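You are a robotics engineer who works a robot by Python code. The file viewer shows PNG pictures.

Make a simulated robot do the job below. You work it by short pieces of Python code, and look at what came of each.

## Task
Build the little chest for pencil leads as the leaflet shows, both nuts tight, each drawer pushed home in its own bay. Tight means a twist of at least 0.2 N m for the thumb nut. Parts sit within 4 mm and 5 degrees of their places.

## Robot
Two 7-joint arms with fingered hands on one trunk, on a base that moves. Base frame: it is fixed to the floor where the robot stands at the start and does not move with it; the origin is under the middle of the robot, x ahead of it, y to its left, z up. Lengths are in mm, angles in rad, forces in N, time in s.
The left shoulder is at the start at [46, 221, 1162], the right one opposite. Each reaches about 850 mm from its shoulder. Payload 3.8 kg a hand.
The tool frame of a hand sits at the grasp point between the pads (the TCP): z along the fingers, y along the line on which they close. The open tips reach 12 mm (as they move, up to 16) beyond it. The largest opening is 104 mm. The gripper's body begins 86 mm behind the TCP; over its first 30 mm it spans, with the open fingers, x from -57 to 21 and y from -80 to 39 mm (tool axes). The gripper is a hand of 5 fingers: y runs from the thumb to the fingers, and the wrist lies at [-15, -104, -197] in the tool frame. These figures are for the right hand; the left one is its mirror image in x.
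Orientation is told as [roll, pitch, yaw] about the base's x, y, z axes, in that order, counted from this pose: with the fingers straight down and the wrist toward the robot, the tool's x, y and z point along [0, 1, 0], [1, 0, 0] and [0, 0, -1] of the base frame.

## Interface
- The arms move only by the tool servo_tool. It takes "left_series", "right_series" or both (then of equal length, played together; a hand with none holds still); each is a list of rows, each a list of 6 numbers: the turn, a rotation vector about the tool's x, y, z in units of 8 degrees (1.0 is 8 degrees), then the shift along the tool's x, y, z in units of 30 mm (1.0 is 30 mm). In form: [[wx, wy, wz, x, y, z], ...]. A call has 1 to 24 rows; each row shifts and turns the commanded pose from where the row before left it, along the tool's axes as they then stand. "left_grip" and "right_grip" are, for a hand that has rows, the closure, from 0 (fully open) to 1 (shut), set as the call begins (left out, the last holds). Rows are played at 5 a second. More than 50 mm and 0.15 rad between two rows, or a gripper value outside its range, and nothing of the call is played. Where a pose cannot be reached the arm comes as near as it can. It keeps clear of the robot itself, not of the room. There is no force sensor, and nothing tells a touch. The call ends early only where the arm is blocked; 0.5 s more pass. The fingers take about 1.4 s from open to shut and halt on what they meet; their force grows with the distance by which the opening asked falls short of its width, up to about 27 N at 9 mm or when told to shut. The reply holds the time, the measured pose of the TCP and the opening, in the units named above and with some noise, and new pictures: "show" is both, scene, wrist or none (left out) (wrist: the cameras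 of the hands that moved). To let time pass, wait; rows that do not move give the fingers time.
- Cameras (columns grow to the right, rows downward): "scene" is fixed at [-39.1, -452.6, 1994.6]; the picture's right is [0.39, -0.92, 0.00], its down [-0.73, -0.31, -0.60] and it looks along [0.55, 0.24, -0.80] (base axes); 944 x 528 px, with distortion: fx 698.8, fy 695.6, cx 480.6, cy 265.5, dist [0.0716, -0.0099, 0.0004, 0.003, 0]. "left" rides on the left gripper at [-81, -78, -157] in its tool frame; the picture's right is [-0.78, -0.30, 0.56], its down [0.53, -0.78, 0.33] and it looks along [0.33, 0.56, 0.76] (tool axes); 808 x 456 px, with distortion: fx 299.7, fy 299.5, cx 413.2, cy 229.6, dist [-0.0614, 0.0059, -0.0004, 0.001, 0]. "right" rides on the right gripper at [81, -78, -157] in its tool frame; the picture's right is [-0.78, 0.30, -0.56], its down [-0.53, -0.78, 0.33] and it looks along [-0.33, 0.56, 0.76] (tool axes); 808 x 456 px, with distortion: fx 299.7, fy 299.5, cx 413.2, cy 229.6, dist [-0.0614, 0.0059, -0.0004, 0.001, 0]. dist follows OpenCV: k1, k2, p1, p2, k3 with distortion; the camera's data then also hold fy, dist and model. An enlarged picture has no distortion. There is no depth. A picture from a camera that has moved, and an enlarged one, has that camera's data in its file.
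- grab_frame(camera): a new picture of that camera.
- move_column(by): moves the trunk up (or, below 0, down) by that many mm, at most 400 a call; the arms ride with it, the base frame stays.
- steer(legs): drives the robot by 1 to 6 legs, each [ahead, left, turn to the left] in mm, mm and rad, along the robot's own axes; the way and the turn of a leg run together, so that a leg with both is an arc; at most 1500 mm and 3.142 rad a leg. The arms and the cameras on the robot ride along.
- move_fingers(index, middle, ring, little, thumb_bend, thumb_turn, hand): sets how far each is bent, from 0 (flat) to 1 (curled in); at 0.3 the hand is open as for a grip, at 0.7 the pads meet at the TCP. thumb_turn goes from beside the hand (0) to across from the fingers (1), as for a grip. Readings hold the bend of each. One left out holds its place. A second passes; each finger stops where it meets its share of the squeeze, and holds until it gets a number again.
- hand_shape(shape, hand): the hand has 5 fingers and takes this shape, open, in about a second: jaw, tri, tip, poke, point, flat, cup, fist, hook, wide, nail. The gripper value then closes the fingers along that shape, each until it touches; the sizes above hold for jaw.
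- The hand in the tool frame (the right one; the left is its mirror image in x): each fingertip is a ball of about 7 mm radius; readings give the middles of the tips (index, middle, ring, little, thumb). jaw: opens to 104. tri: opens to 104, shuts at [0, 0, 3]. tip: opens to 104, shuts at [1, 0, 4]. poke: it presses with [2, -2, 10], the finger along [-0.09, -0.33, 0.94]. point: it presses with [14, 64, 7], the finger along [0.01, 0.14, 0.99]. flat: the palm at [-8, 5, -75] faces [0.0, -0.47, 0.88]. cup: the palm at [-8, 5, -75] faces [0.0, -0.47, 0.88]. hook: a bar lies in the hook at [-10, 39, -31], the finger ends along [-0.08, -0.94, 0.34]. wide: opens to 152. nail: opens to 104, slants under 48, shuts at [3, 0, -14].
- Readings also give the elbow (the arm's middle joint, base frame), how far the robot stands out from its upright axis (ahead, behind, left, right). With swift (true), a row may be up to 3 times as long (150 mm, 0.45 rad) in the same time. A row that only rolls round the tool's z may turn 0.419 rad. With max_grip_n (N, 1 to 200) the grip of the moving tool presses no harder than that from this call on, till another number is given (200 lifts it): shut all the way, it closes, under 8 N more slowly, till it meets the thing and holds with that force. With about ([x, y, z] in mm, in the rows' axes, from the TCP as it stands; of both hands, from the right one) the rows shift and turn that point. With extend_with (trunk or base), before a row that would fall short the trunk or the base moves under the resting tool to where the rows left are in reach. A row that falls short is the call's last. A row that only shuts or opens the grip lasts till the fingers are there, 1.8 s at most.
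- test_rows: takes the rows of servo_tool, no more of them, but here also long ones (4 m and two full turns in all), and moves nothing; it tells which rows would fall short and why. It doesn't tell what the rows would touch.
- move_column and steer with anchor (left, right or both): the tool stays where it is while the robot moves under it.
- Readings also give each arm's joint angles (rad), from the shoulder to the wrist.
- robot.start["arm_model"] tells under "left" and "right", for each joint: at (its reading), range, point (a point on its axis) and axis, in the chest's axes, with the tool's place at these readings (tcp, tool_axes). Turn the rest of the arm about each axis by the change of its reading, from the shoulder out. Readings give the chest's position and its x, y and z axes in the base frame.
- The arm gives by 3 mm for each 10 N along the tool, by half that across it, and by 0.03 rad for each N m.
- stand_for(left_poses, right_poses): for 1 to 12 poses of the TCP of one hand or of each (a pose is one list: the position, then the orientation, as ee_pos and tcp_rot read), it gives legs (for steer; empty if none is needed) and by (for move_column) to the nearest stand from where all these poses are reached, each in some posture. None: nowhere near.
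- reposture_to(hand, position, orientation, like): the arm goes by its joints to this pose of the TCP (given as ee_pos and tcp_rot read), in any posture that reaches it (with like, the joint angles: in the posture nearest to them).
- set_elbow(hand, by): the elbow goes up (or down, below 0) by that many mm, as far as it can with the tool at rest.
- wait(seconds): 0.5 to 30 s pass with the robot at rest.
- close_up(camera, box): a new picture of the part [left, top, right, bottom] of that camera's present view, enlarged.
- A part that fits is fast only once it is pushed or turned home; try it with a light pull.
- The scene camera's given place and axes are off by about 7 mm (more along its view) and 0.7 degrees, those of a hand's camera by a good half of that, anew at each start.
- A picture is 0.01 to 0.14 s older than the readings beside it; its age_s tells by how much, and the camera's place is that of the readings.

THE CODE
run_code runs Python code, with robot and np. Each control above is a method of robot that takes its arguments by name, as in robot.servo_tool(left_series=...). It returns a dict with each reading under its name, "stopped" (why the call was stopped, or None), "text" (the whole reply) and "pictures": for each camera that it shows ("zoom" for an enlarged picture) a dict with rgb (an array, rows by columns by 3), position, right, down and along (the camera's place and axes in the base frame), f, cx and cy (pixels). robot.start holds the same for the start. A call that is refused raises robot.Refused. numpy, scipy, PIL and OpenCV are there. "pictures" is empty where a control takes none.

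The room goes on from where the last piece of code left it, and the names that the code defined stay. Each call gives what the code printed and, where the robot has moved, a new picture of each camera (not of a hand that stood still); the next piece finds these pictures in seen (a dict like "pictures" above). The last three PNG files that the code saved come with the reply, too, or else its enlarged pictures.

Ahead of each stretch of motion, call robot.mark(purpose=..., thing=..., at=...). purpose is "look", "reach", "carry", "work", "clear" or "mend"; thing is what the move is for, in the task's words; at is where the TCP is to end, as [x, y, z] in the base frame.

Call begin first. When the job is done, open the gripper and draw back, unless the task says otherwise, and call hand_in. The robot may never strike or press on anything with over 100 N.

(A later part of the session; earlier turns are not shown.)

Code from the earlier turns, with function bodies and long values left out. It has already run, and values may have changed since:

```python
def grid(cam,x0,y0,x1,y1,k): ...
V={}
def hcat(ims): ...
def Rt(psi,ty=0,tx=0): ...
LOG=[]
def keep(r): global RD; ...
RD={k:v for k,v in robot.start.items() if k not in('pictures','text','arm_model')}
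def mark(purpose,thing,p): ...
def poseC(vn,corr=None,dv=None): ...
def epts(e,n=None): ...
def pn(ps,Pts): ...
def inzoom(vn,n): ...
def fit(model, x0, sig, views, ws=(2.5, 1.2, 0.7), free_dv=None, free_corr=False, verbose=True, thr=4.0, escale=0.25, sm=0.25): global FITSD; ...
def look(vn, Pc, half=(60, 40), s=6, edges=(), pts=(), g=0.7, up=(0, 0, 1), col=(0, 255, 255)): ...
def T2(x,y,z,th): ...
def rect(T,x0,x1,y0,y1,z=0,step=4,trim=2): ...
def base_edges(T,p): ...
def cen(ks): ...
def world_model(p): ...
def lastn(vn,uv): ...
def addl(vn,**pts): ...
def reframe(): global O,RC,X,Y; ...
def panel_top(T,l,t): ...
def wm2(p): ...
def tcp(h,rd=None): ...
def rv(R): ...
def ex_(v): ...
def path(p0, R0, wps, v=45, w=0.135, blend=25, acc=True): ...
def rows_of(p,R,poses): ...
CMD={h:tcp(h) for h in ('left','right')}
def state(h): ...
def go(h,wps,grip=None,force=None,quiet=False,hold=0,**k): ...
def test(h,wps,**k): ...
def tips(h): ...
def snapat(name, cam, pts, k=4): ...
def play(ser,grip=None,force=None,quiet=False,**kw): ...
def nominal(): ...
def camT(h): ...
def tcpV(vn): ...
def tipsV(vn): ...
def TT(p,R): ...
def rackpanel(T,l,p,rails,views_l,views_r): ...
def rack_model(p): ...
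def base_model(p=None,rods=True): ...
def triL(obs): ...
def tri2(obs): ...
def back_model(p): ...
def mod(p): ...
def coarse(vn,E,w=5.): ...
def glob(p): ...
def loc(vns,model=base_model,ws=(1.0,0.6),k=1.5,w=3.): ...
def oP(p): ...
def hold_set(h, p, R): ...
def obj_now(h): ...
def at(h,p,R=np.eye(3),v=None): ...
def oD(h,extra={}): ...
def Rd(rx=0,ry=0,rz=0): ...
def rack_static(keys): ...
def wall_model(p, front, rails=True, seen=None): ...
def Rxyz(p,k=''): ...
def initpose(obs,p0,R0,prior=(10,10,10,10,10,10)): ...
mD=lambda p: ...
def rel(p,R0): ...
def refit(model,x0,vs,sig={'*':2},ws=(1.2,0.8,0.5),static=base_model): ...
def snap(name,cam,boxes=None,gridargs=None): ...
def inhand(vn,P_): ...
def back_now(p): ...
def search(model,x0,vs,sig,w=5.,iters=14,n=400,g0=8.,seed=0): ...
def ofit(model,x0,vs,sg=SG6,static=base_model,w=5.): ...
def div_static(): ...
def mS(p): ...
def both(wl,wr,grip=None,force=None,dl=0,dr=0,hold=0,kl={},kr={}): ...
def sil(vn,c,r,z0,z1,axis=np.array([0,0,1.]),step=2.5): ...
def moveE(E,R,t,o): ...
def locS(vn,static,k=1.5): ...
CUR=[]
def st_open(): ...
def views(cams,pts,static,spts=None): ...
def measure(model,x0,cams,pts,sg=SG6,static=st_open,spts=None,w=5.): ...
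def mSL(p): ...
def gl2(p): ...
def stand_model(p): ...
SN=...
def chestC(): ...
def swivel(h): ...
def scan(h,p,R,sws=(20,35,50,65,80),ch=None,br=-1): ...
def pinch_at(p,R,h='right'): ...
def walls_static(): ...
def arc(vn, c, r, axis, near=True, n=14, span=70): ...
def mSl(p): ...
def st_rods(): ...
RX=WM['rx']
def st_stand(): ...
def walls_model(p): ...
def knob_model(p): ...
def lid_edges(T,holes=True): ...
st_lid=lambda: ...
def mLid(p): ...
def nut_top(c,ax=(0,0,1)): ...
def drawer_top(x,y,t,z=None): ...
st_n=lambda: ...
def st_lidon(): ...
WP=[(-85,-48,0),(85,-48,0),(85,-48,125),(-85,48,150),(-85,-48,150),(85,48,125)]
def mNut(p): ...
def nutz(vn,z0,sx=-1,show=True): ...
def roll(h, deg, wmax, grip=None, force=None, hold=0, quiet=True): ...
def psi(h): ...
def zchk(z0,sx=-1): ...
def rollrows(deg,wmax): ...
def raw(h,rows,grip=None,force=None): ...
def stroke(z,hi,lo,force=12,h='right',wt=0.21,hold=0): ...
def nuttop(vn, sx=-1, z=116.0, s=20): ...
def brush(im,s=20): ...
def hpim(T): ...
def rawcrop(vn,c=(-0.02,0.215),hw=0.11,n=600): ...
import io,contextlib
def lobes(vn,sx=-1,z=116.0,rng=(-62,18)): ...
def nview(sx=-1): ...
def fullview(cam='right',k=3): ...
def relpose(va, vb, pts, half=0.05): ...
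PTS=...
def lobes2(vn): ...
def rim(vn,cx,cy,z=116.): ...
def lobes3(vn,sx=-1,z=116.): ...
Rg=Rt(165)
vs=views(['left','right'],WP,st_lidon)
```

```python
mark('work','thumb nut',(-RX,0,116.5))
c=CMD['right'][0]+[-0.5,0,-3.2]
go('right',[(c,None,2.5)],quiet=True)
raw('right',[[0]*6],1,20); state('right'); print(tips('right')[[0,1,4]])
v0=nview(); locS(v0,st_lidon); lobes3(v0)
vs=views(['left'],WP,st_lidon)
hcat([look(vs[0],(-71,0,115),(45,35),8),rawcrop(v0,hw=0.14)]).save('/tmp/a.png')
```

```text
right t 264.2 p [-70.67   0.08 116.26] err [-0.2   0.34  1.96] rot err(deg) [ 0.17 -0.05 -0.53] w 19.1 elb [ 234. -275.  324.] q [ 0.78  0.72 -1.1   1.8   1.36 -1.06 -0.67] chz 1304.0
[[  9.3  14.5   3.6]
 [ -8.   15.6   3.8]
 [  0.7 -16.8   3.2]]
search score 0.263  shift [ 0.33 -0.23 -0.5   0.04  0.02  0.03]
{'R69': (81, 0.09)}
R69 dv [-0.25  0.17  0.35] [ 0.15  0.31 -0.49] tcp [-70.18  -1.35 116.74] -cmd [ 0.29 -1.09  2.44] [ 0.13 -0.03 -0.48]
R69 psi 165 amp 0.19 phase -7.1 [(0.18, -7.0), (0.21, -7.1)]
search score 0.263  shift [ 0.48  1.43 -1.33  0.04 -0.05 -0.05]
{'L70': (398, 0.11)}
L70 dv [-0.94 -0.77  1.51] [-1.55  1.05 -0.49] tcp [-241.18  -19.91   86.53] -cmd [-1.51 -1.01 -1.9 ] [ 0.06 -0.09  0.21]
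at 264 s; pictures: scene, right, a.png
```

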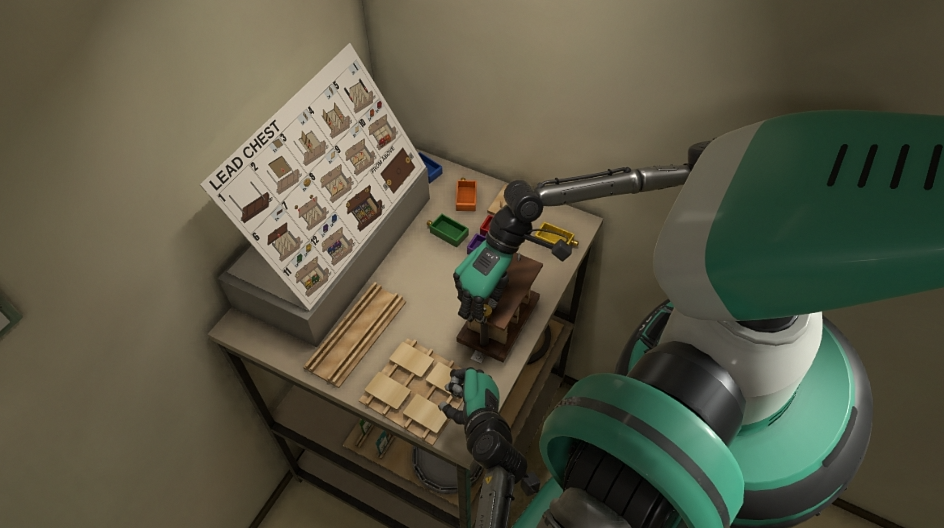

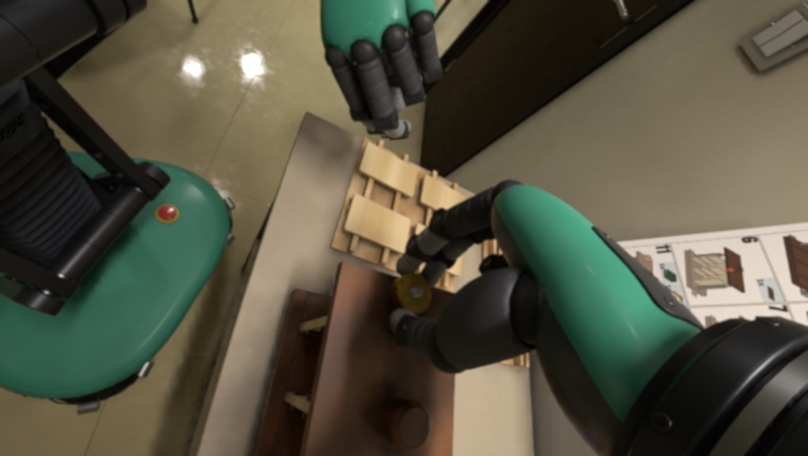

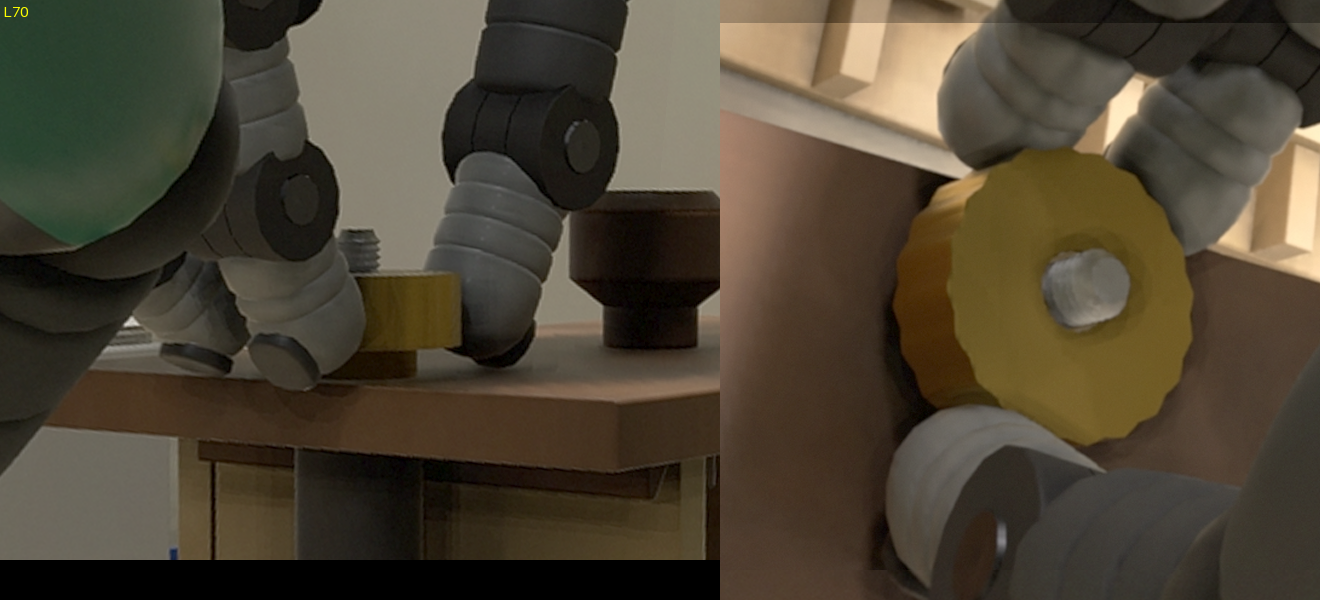

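```python
h='right'
def turn_about(h,deg,sx,hold=1,w=0.13):
    c,R=CMD[h]; ax=c+R@[0,1.,0]; Q=Rd(rz=-deg); go(h,[(ax+Q@(c-ax),Q@R)],w=w,hold=hold,quiet=True)
def tighten(prev,n,step=15,sx=-1):
    ims=[]
    for k in range(n):
        turn_about(h,step,sx); v=nview(); 
        with contextlib.redirect_stdout(io.StringIO()): ph=lobes3(v,sx)
        d=(prev-ph+1)%18-1; prev=ph; t=tips(h)[[0,1,4]]
        print(v,'psi %.0f nut turned %.1f'%(psi(h),d),t.tolist(),RD['right_gripper_width'],(tcp(h)[0]-CMD[h][0]).round(1),np.degrees(rv(tcp(h)[1]@CMD[h][1].T)).round(2)); ims.append(rawcrop(v,hw=0.14,n=400))
        if d<4 or RD['right_gripper_width']<15.5: break
    hcat(ims).save('/tmp/a.png'); return prev
prev=tighten(-7.1,3)
```

```text
R71 psi 150 nut turned -0.1 [[10.7, 12.3, 3.6], [-8.1, 16.7, 3.9], [-1.7, -16.5, 2.1]] 15.5 [0.4 0.5 1.9] [-0.08 -0.02 -0.14]
at 266 s; pictures: scene, right, a.png
```

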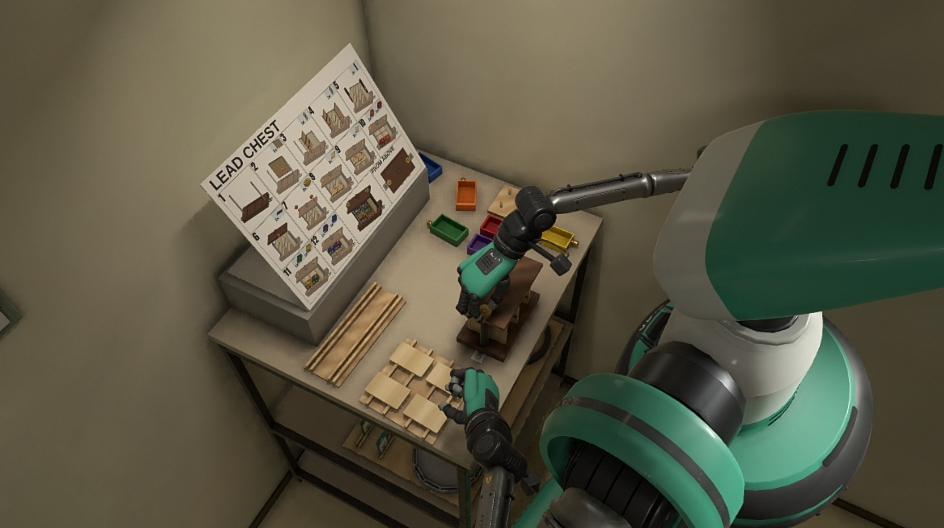

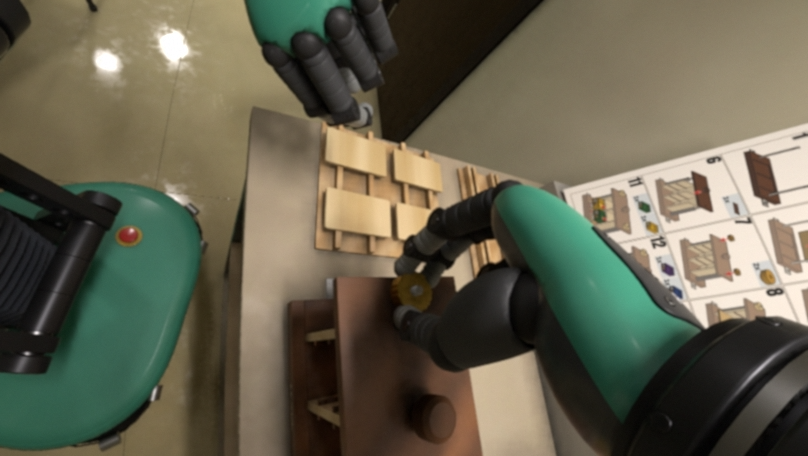

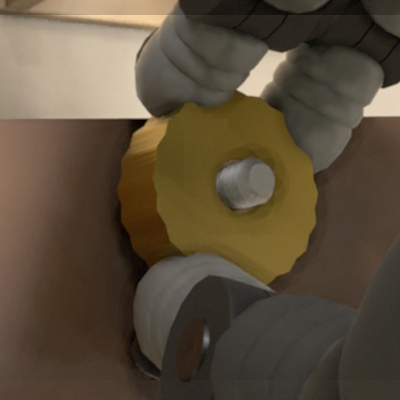

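```python
prev=tighten(prev,1,12)
for v in ('R69','R71',CUR[0]):
    CUR[:]=[v]; locS(v,st_lidon)
```

```text
R72 psi 138 nut turned 0.5 [[8.4, 12.9, 3.4], [-10.2, 15.5, 3.0], [-3.0, -16.3, 2.4]] 15.6 [-0.2 -2.5  1. ] [-0.14  0.28  0.17]
search score 0.263  shift [ 0.33 -0.23 -0.5   0.04  0.02  0.03]
{'R69': (81, 0.09)}
R69 dv [-0.25  0.17  0.35] [ 0.15  0.31 -0.49] tcp [-70.18  -1.35 116.74] -cmd [ 0.29 -1.09  2.44] [ 0.13 -0.03 -0.48]
search score 0.261  shift [ 0.21  0.32 -0.19 -0.02 -0.02 -0.02]
{'R71': (89, 0.07)}
R71 dv [-0.26 -0.3   0.43] [ 0.14  0.25 -0.22] tcp [-69.66  -1.67 116.21] -cmd [ 0.92 -1.17  1.91] [-0.14 -0.07 -0.12]
search score 0.263  shift [-0.44 -0.59 -1.65 -0.04  0.03 -0.06]
{'R72': (89, 0.09)}
R72 dv [0.32 0.59 1.59] [ 0.91 -0.72  0.34] tcp [-70.9   -3.66 116.57] -cmd [-0.2  -2.99  2.27] [-0.01  0.24  0.24]
at 267 s; pictures: scene, right, a.png
```

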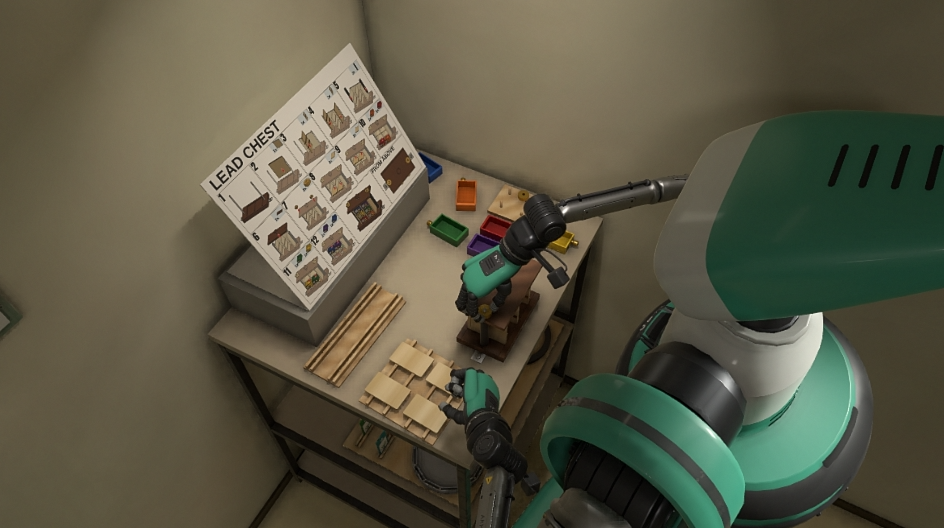

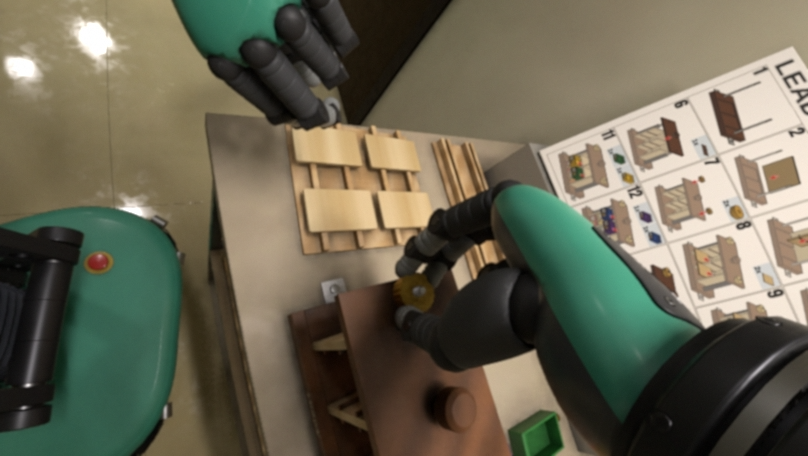

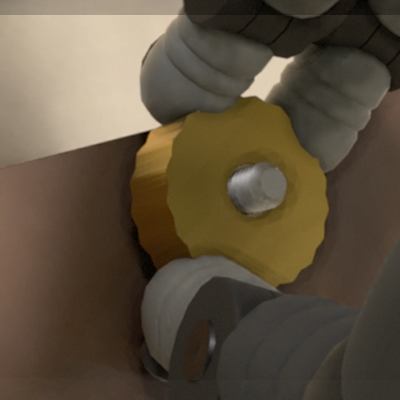

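```python
va=CUR[0]; V[va]['z']+=grid('right',150,60,600,456,3)
mark('clear','thumb nut',(-RX,0,116.5))
go('right',[(None,None)],grip=0.58,hold=1)
vb=nview(); V[vb]['z']+=grid('right',150,60,600,456,3); locS(vb,st_lidon); lobes3(vb)
PT2=PTS[:16]+[(-83,45,103),(-83,-45,103),(-83.7,-47.7,0),(150,198,5),(-298,-86,-17),(-96,0,-15),(0,0,126),(-218,285,84)]
PT2=[P for P in PT2 if inzoom(va,np.atleast_2d(pn(poseC(va),np.array(P,float))[0]))[0]]
x=relpose(va,vb,PT2); print('twist about',abs(x[5])/0.03,'N m'); rawcrop(vb,hw=0.14,n=400).save('/tmp/a.png')
```

```text
right t 268.9 p [-70.53  -0.51 115.16] err [0.17 0.16 0.86] rot err(deg) [-0.13  0.2  -0.23] w 44.2 elb [ 242. -301.  315.] q [ 0.68  0.77 -1.07  1.98  0.95 -0.97 -0.02] chz 1304.3
search score 0.258  shift [ 0.51  0.3  -0.55  0.04 -0.06  0.01]
{'R73': (95, 0.09)}
R73 dv [-0.65 -0.16  0.12] [ 0.04  0.66 -0.44] tcp [-70.01  -1.61 116.41] -cmd [ 0.68 -0.94  2.11] [-0.05  0.16 -0.22]
R73 psi 138 amp 0.18 phase -7.0 [(0.18, -6.9), (0.19, -7.0)]
17 pts res 0.108 shift [1.04 2.   0.11] rot deg [-0.06  0.22 -0.45]
twist about 0.2636417351678112 N m
at 271 s; pictures: scene, right, a.png
```

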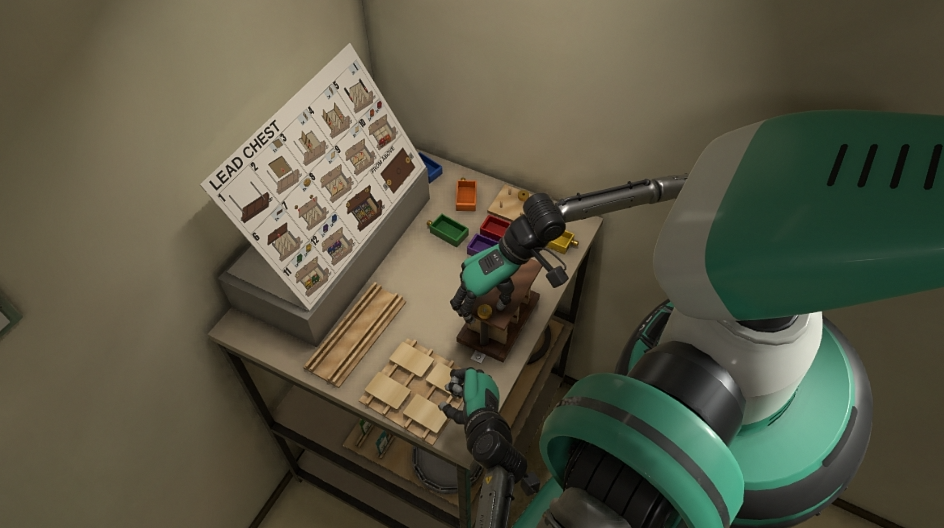

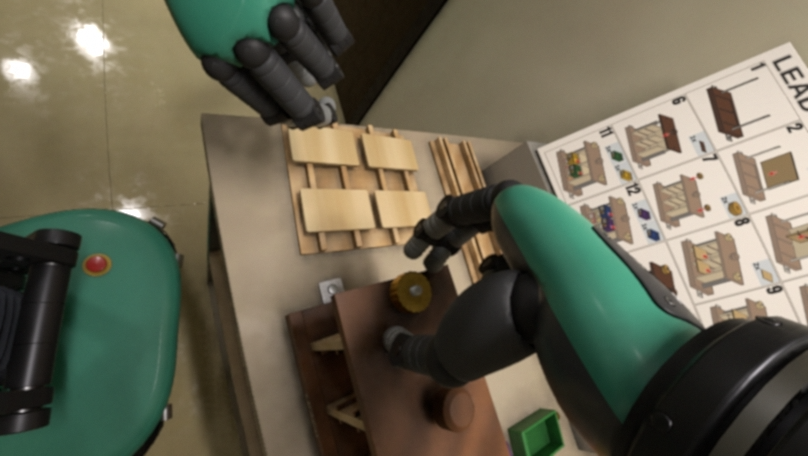

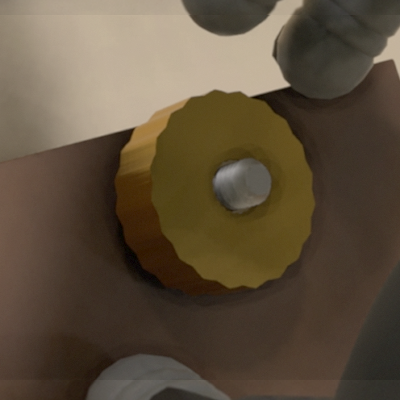

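```python
mark('work','thumb nut',(-RX,0,116.5))
raw('right',[[0]*6],1,27); print(RD['right_gripper_width'],tips(h)[[0,1,4]].tolist())
turn_about(h,17,-1); v=nview(); ph=lobes3(v); locS(v,st_lidon); print(RD['right_gripper_width'],tips(h)[[0,1,4]].tolist()); rawcrop(v,hw=0.14,n=400).save('/tmp/a.png')
```

```text
15.0 [[10.1, 14.7, 4.0], [-6.9, 13.1, 3.0], [-0.1, -16.4, 1.5]]
R74 psi 121 amp 0.15 phase -6.9 [(0.13, -6.6), (0.2, -7.3)]
search score 0.209  shift [ 0.46  2.12  0.75 -0.07 -0.09 -0.04]
{'R74': (107, 0.11)}
R74 dv [-0.98 -1.99 -0.06] [-0.55  0.34 -0.08] tcp [-68.18  -1.03 115.65] -cmd [ 2.74 -0.17  1.35] [ 0.06  0.18 -0.11]
13.1 [[9.3, 16.1, 4.1], [-9.2, 11.3, 3.5], [-2.3, -14.3, 2.5]]
at 275 s; pictures: scene, right, a.png
```

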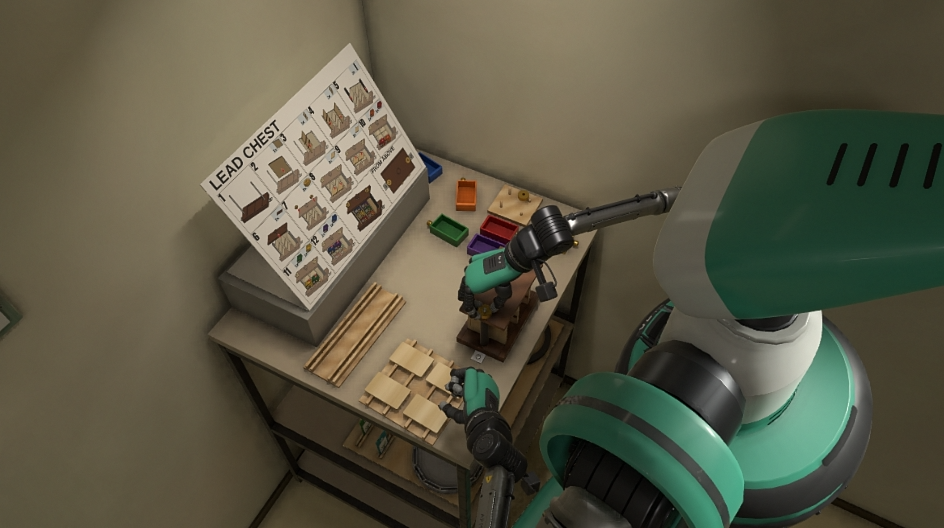

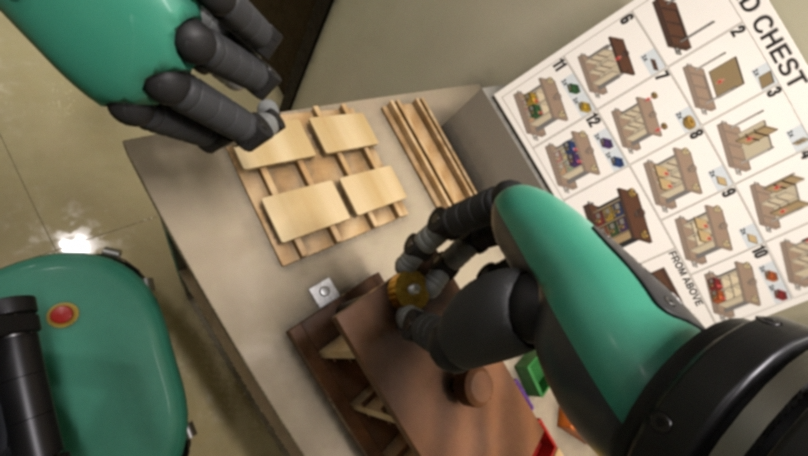

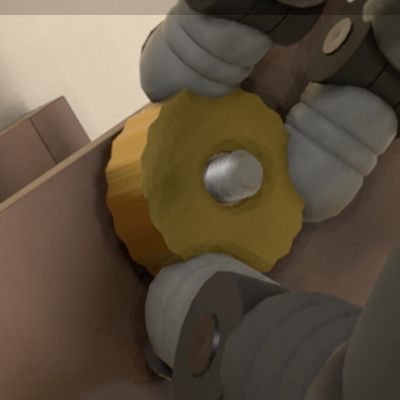

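```python
turn_about(h,14,-1); va=nview(); ph=lobes3(va); locS(va,st_lidon); print(RD['right_gripper_width'],tips(h)[[0,1,4]].tolist()); rawcrop(va,hw=0.14,n=400).save('/tmp/a.png'); state(h)
```

```text
R75 psi 107 amp 0.17 phase -7.5 [(0.16, -6.9), (0.2, -7.7)]
search score 0.219  shift [-0.1   0.68  0.1   0.08 -0.11  0.11]
{'R75': (163, 0.14)}
R75 dv [ 0.01 -0.76 -0.52] [-0.54  0.87 -1.21] tcp [-67.97  -0.97 115.82] -cmd [ 3.18 -0.02  1.52] [ 0.39  0.01 -0.03]
12.5 [[11.1, 14.9, 4.1], [-10.1, 10.9, 1.8], [-5.0, -13.9, 1.9]]
right t 276.1 p [-67.57   0.21 113.96] err [ 3.57  1.17 -0.34] rot err(deg) [ 0.31  0.16 -0.05] w 12.5 elb [ 223. -313.  285.] q [ 0.55  0.7  -1.03  2.1   0.42 -1.19  0.66] chz 1303.9
at 276 s; pictures: scene, right, a.png
```

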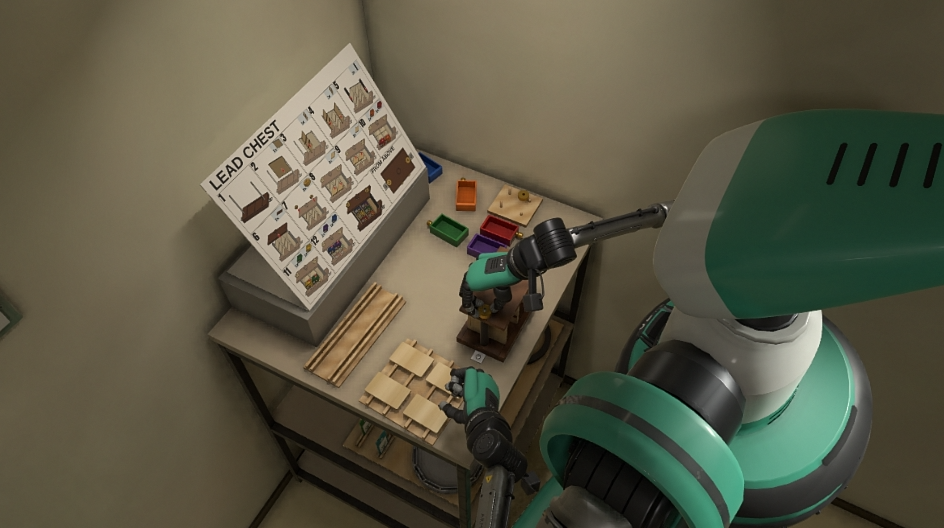

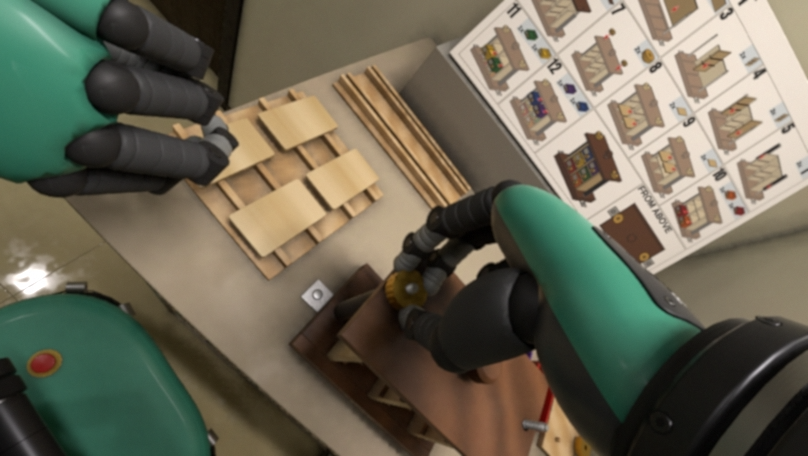

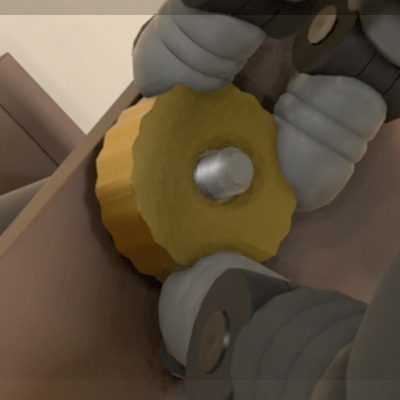

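```python
V[va]['z']+=grid('right',150,60,600,456,3)
go('right',[(None,None)],grip=0.6,hold=1,force=27)
vb=nview(); V[vb]['z']+=grid('right',150,60,600,456,3); locS(vb,st_lidon); lobes3(vb)
PT2=PTS[:16]+[(-83,45,103),(-83,-45,103),(-83.7,-47.7,0),(-83.7,54,0),(-96,0,-15),(0,0,126),(-218,285,84)]
PT2=[P for P in PT2 if inzoom(va,np.atleast_2d(pn(poseC(va),np.array(P,float))[0]))[0]]
x=relpose(va,vb,PT2); print('twist about',abs(x[5])/0.03,'N m'); rawcrop(vb,hw=0.14,n=400).save('/tmp/a.png')
print(tips(h),RD['right_bend'])
for l in LOG[-8:]: print(l['t'],l['chest position'],l['chest axes'][0],l['robot x, y, heading'],l.get('right_bend'))
```

```text
right t 278.0 p [-71.62  -0.69 116.36] err [-0.47  0.26  2.06] rot err(deg) [ 0.07 -0.04 -0.17] w 41.6 elb [ 220. -313.  284.] q [ 0.55  0.69 -1.03  2.1   0.42 -1.2   0.67] chz 1303.6
search score 0.216 next 0.202 shift [ 0.59  1.42  0.17  0.   -0.13  0.02]
{'R76': (156, 0.14)}
R76 dv [-0.92 -1.33 -0.49] [-0.33  0.9  -0.29] tcp [-71.43  -1.88 116.95] -cmd [-0.28 -0.92  2.65] [ 0.01  0.16 -0.09]
R76 psi 107 amp 0.19 phase -7.2 [(0.18, -7.1), (0.19, -7.2)]
12 pts res 0.152 shift [-3.35 -0.76  0.94] rot deg [-0.23  0.02 -0.  ]
twist about 0.0015895390353013697 N m
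[[  7.4  28.3   4.7]
 [ -9.2  27.7   4.3]
 [-24.5  -7.7 -56. ]
 [-37.1  -7.  -61.9]
 [ -0.6 -29.4   3.9]] [0.54, 0.54, 0.95, 0.96, 0.54, 1.0]
264.2 [446.3, -590.1, 1304.0] [0.2778, 0.9604, -0.0195] [457.0, -565.5, 1.288] [0.64, 0.63, 0.96, 0.97, 0.62, 1.0]
265.6 [446.6, -590.4, 1304.0] [0.2778, 0.9604, -0.0193] [457.0, -565.5, 1.288] [0.65, 0.64, 1.0, 1.0, 0.63, 1.0]
267.0 [445.0, -590.4, 1304.6] [0.2778, 0.9605, -0.0188] [457.0, -565.5, 1.288] [0.66, 0.64, 1.0, 1.0, 0.63, 1.0]
268.9 [446.3, -589.9, 1304.3] [0.2778, 0.9604, -0.0195] [457.0, -565.5, 1.288] [0.53, 0.53, 0.96, 0.96, 0.53, 1.0]
273.0 [446.7, -589.4, 1304.3] [0.2778, 0.9604, -0.0199] [457.1, -565.5, 1.288] [0.63, 0.65, 0.98, 0.99, 0.63, 1.0]
274.7 [446.3, -588.1, 1303.9] [0.278, 0.9604, -0.0201] [457.1, -565.5, 1.288] [0.63, 0.69, 1.0, 1.0, 0.63, 1.0]
276.1 [446.3, -588.1, 1303.9] [0.2778, 0.9604, -0.0201] [457.0, -565.5, 1.288] [0.63, 0.69, 1.0, 1.0, 0.63, 1.0]
278.0 [445.1, -589.8, 1303.6] [0.2778, 0.9604, -0.0196] [457.0, -565.5, 1.288] [0.54, 0.54, 0.95, 0.96, 0.54, 1.0]
at 278 s; pictures: scene, right, a.png
```

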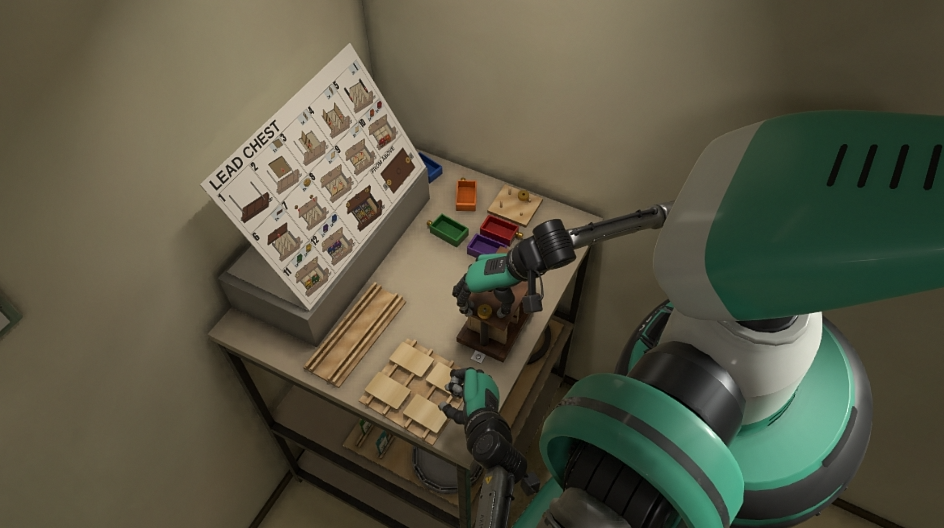

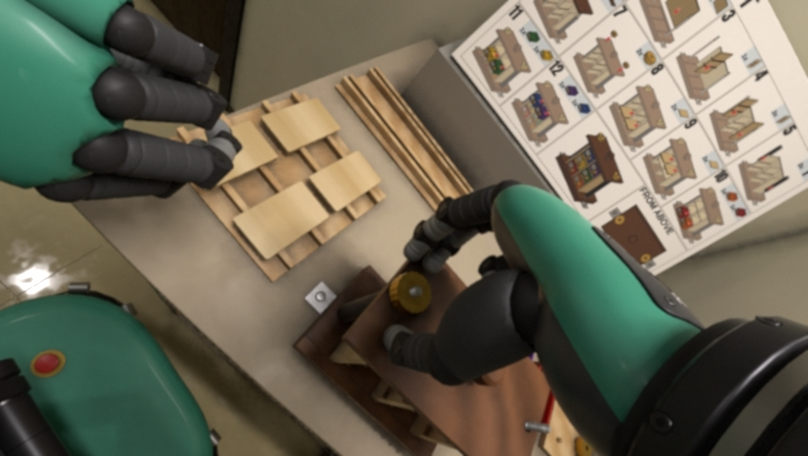

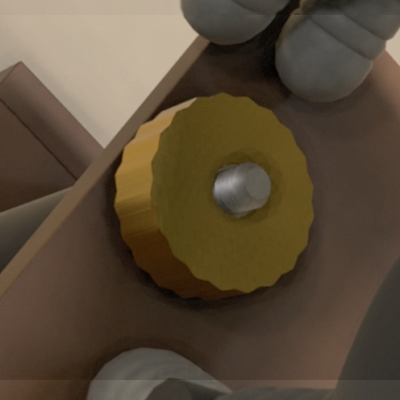

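```python
c,R=CMD[h]; p,Rv=tcpV(vb); d=Rv.T@(np.array([-RX,0,116])-p); print(d)
mark('work','thumb nut',c+R@[d[0]+4.1,d[1]+0.5,0])
go(h,[(c+R@[d[0]+4.1,d[1]+0.5,0.3],None,3)],quiet=True)
r=keep(robot.move_fingers(hand='right',middle=0.72,thumb_bend=0.72,index=0.5)); print(tips(h)[[0,1,4]].tolist(),RD['right_bend']); state(h)
v=nview(); lobes3(v); locS(v,st_lidon); rawcrop(v,hw=0.14,n=500).save('/tmp/a.png')
```

```text
[-1.02  1.65  0.95]
[[6.1, 32.7, 4.6], [-11.6, 16.5, 6.4], [1.7, -15.3, 4.6]] [0.5, 0.62, 0.95, 0.96, 0.71, 1.0]
right t 280.2 p [-73.19  -2.42 117.26] err [ 1.53 -2.62  3.26] rot err(deg) [-0.16 -0.05  0.  ] w 32.4 elb [ 221. -308.  283.] q [ 0.55  0.68 -1.03  2.1   0.42 -1.21  0.67] chz 1303.1
R77 psi 107 amp 0.17 phase -7.1 [(0.15, -7.0), (0.19, -7.2)]
search score 0.218  shift [-0.19  0.84  0.78  0.03 -0.    0.04]
{'R77': (161, 0.14)}
R77 dv [ 0.12 -1.   -0.59] [-0.41  0.46 -0.14] tcp [-73.41  -3.86 117.81] -cmd [ 1.31 -4.07  3.81] [-0.22 -0.09 -0.1 ]
at 280 s; pictures: scene, right, a.png
```

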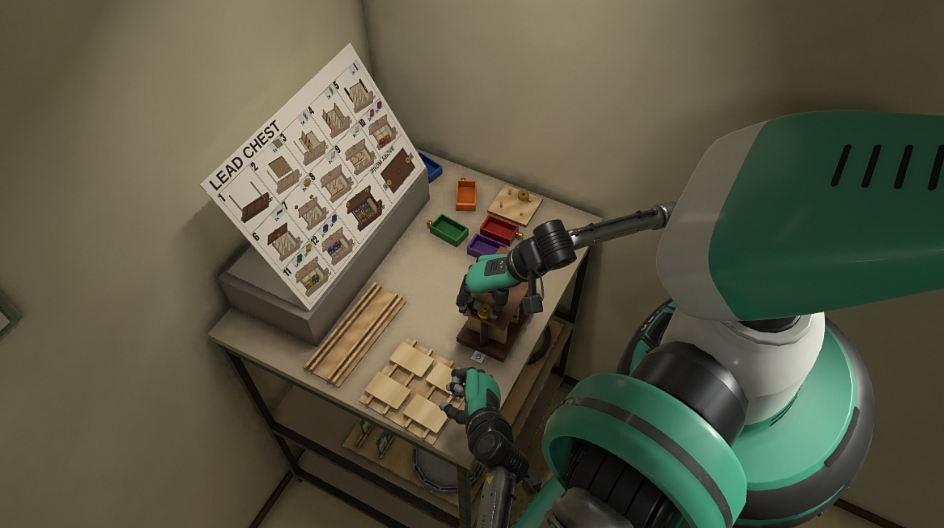

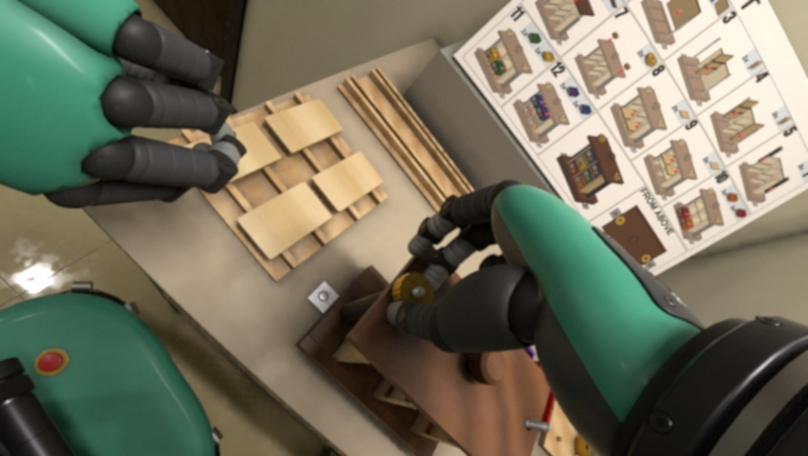

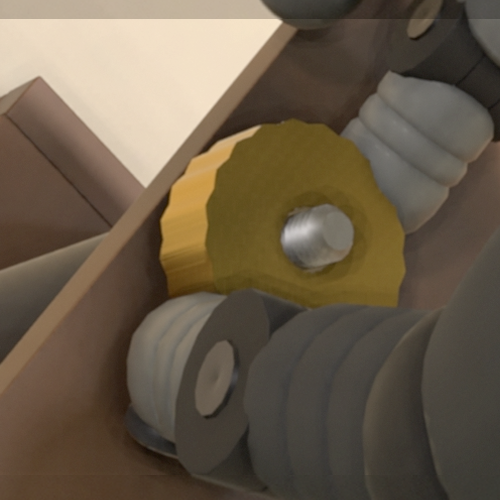

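```python
def turn2(deg,off=(-4.1,-0.5),hold=1):
    c,R=CMD[h]; ax=c+R@[off[0],off[1],0]; Q=Rd(rz=-deg); go(h,[(ax+Q@(c-ax),Q@R)],w=0.13,hold=hold,quiet=True)
    v=nview(); ph=lobes3(v,SX); locS(v,st_lidon); print(tips(h)[[0,1,4]].tolist(),RD['right_bend']); return v
SX=-1
v1=turn2(16); hcat([rawcrop(x,hw=0.14,n=500) for x in (v,v1)]).save('/tmp/a.png')
```

```text
R78 psi 91 amp 0.18 phase -7.6 [(0.16, -7.5), (0.19, -8.1)]
search score 0.206  shift [ 1.24  0.8   0.35 -0.01 -0.08 -0.04]
{'R78': (178, 0.13)}
R78 dv [-1.48 -0.56 -0.41] [-0.25  0.63  1.01] tcp [-75.67  -2.79 117.48] -cmd [-0.91 -4.14  3.48] [-0.26  0.03  0.23]
[[6.1, 32.7, 4.6], [-11.4, 18.0, 6.2], [-3.6, -15.0, 4.4]] [0.5, 0.61, 0.95, 0.96, 0.7, 1.0]
at 281 s; pictures: scene, right, a.png
```

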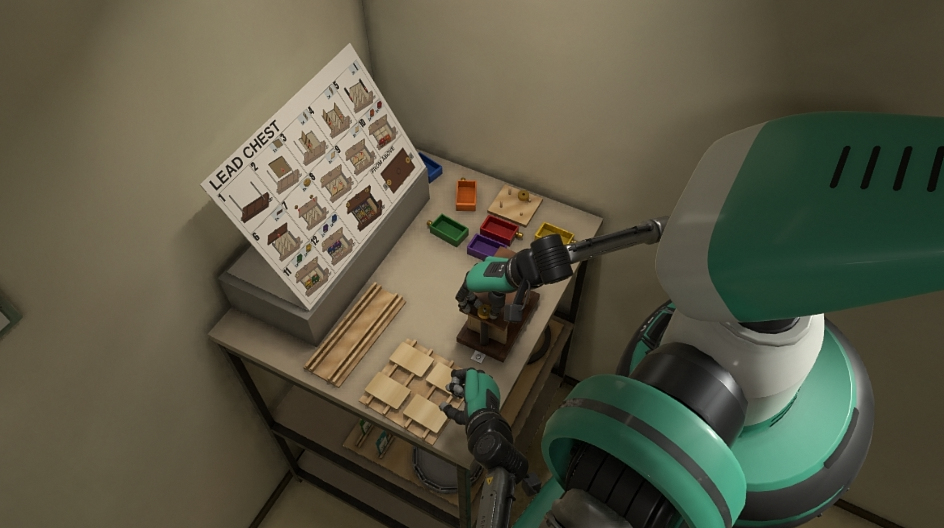

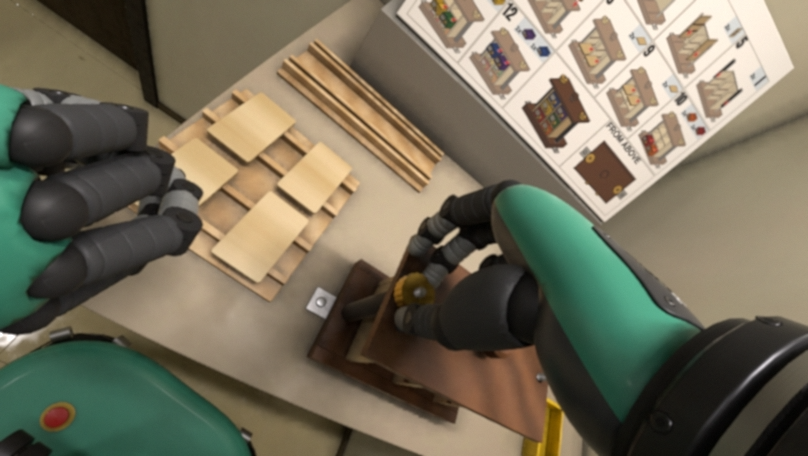

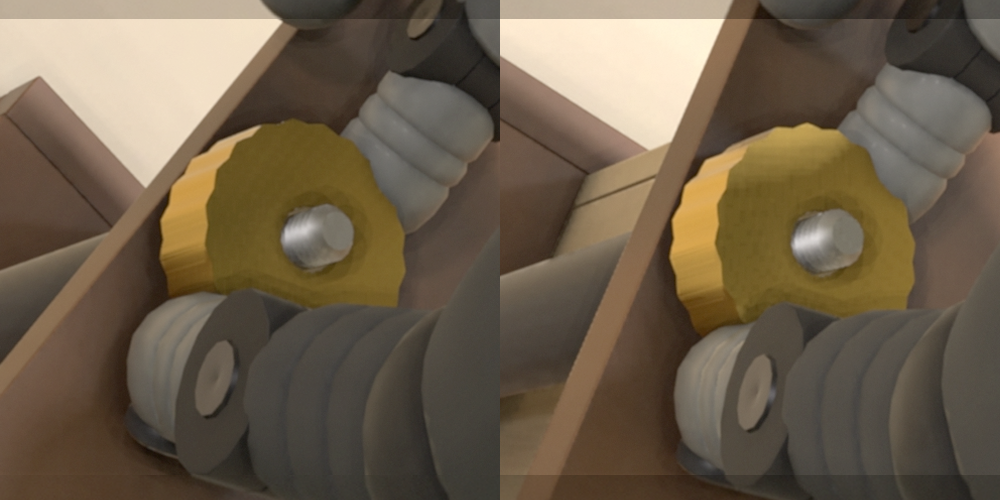

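```python
v2=turn2(14); hcat([rawcrop(x,hw=0.14,n=500) for x in (v1,v2)]).save('/tmp/a.png')
```

```text
R79 psi 77 amp 0.19 phase -7.3 [(0.18, -7.2), (0.2, -7.5)]
search score 0.169 next 0.168 shift [-2.58  2.1  -0.54  0.1   0.01 -0.01]
{'R79': (146, 0.1)}
R79 dv [ 2.44 -2.31  0.06] [-0.89 -0.49 -0.16] tcp [-70.92   1.41 116.55] -cmd [ 3.62 -0.92  2.55] [-0.23  0.04 -0.16]
[[6.1, 32.7, 4.6], [-10.7, 13.5, 5.1], [-7.9, -19.8, 3.8]] [0.5, 0.65, 0.95, 0.96, 0.66, 1.0]
at 283 s; pictures: scene, right, a.png
```

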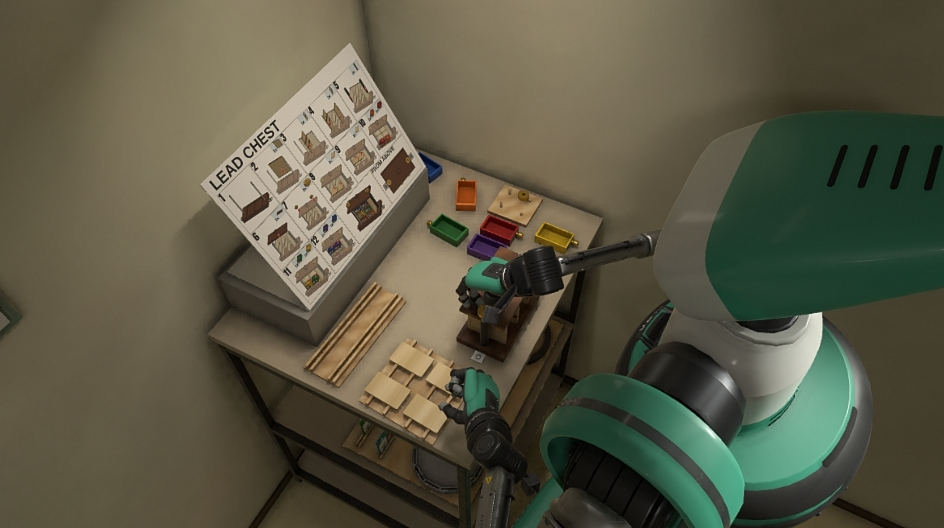

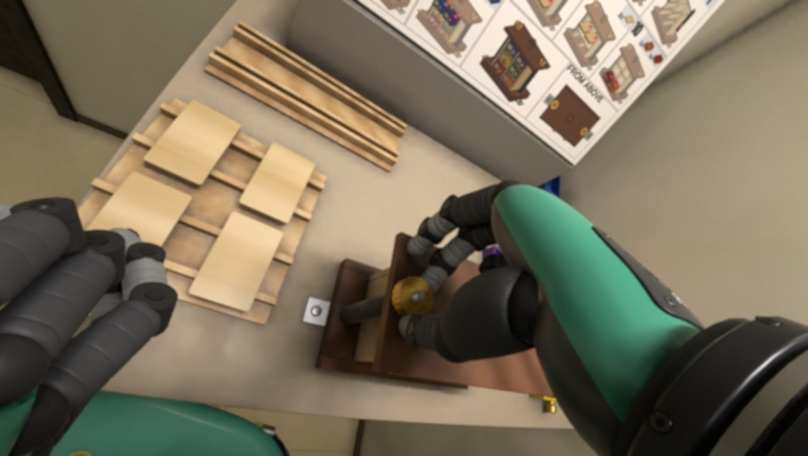

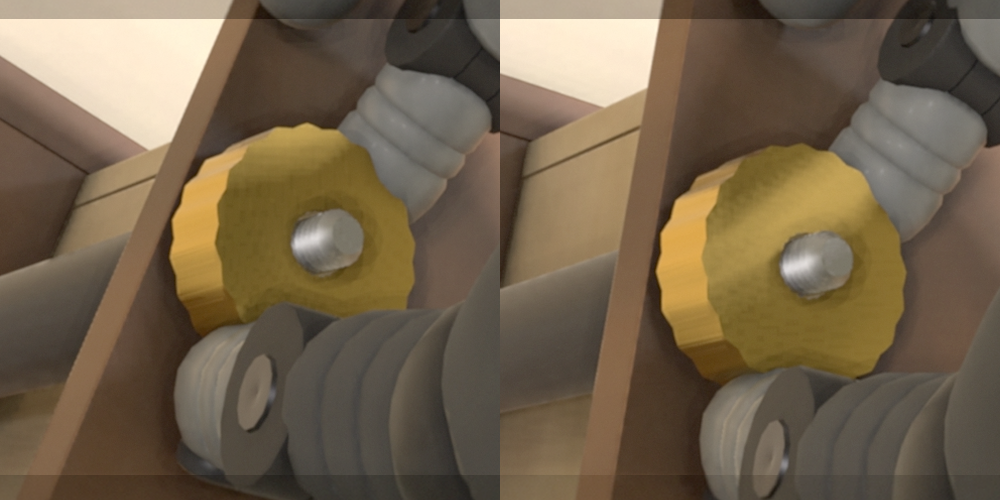

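```python
va=v2; V[va]['z']+=grid('right',150,60,600,456,3)
mark('clear','thumb nut',(-RX,0,116.5))
go('right',[(None,None)],grip=0.58,hold=1,force=12)
vb=nview(); V[vb]['z']+=grid('right',150,60,600,456,3); locS(vb,st_lidon); lobes3(vb)
PT2=PTS[:16]+[(-83,45,103),(-83,-45,103),(-83.7,-47.7,0),(-83.7,54,0),(-96,0,-15),(205,285,-17),(205,285,84)]
PT2=[P for P in PT2 if inzoom(va,np.atleast_2d(pn(poseC(va),np.array(P,float))[0]))[0]]
x=relpose(va,vb,PT2); rawcrop(vb,hw=0.14,n=400).save('/tmp/a.png')
print(tips(h),RD['right_bend'],RD['right_shape'])
```

```text
right t 284.5 p [-75.78   2.6  115.96] err [-1.24  0.27  1.96] rot err(deg) [-0.02  0.18 -0.36] w 49.7 elb [ 170. -302.  251.] q [ 0.49  0.5  -1.03  2.06  0.09 -1.56  1.12] chz 1303.2
search score 0.159  shift [ 0.98  0.15  0.49  0.04 -0.02  0.01]
{'R80': (155, 0.11)}
R80 dv [-0.82 -0.19 -0.79] [-0.25  0.42 -0.1 ] tcp [-75.71   2.24 115.08] -cmd [-1.17 -0.1   1.08] [-0.01  0.12 -0.42]
R80 psi 77 amp 0.18 phase -7.2 [(0.19, -7.2), (0.18, -7.1)]
15 pts res 0.189 shift [-0.85  0.88 -1.3 ] rot deg [ 0.07  0.04 -0.35]
[[  9.4  33.4   4.5]
 [ -8.3  31.1   3.5]
 [-25.2  -7.6 -55.8]
 [-36.2  -8.3 -62.1]
 [ -0.3 -30.2   2.7]] [0.49, 0.52, 0.95, 0.96, 0.52, 1.0] tri
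at 285 s; pictures: scene, right, a.png
```

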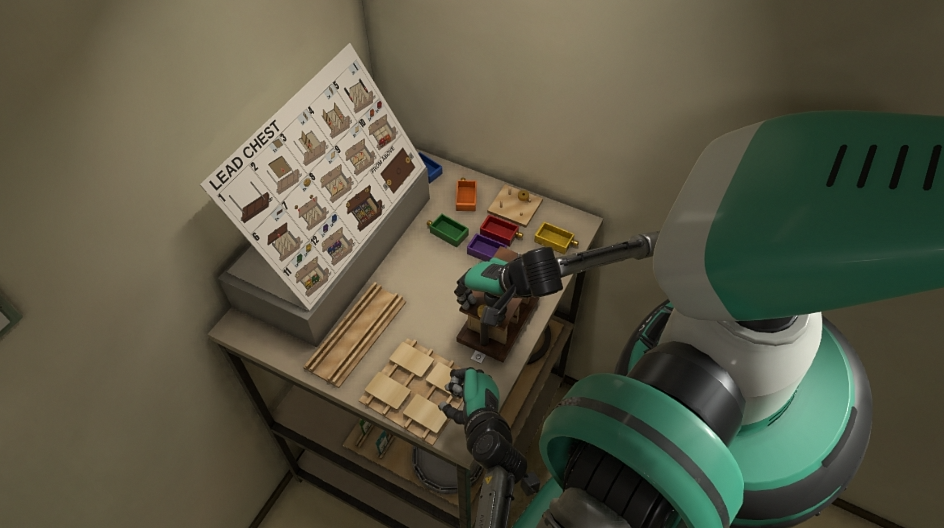

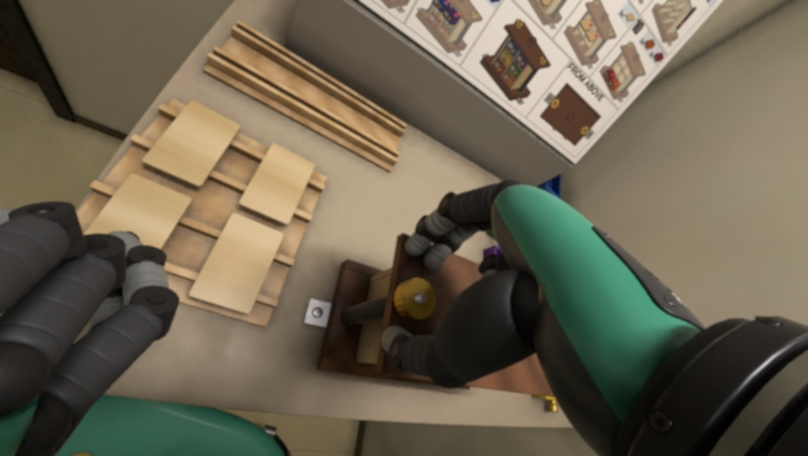

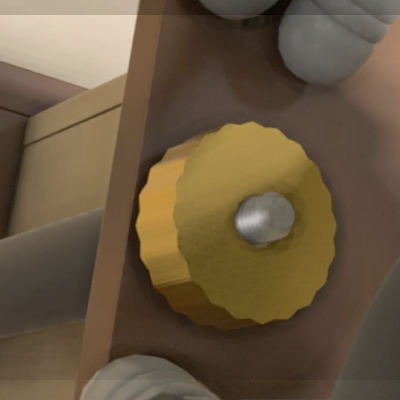

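```python
NUTON=[-1]
print(SN)
for v in V:
    if v[0]=='R':
        n,d=pn(poseC(v),np.array([312,96.6,0.]))
        if d>0 and d<330 and inzoom(v,np.atleast_2d(n))[0]: print(v,round(float(d)),poseC(v)[0].round())
snapat('S81','scene',[(260,50,0),(340,150,20)],6)
for z in (5,40,100): print(z,scan('right',(312,96.6,z),Rt(118,-28)))
for f in (0.25,0.5,0.75): print(f,scan('right',(-70+382*f,96*f,160-60*f),Rt(77+41*f,-28*f)))
look('S81',(300,100,0),(70,50),7).save('/tmp/a.png')
```

```text
{'s1x': 265.34, 's1y': 129.46, 's2x': 309.32, 's2y': 129.52, 'sz': 86.74, 'sr': 7.93, 'sb': 3.33, 'n1x': 259.97, 'n1y': 95.64, 'n2x': 311.94, 'n2y': 96.64, 'nz': 4.95, 'nr': 12.74, 'nb': 3.28}
R27 257 [151.  44. 233.]
R32 235 [196.  45. 231.]
R41 233 [152.  72. 178.]
5 20: m0.75 j2 X149 Z231 | 35: m0.90 j2 X182 Z246 | 50: m1.05 j2 X213 Z268 | 65: m1.15 j4 X240 Z295 | 80: m1.15 j4 X261 Z326
40 20: m0.76 j2 X152 Z231 | 35: m0.93 j2 X189 Z248 | 50: m1.09 j2 X222 Z273 | 65: m1.22 j4 X251 Z305 | 80: m1.22 j4 X273 Z340
100 20: m0.79 j2 X160 Z235 | 35: m0.97 j2 X200 Z255 | 50: m1.06 j4 X236 Z285 | 65: m1.06 j4 X267 Z322 | 80: m1.06 j4 X289 Z364
0.25 20: m0.41 j4 X111 Z207 | 35: m0.41 j4 X169 Z235 | 50: m0.41 j4 X217 Z276 | 65: m0.41 j4 X251 Z327 | 80: m0.41 j4 X270 Z384
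0.5 20: m0.54 j4 X121 Z210 | 35: m0.54 j4 X178 Z236 | 50: m0.54 j4 X227 Z275 | 65: m0.54 j4 X264 Z323 | 80: m0.54 j4 X288 Z378
0.75 20: m0.73 j2 X135 Z217 | 35: m0.75 j4 X186 Z241 | 50: m0.75 j4 X231 Z277 | 65: m0.75 j4 X267 Z321 | 80: m0.75 j4 X292 Z371
at 285 s; pictures: a.png
```

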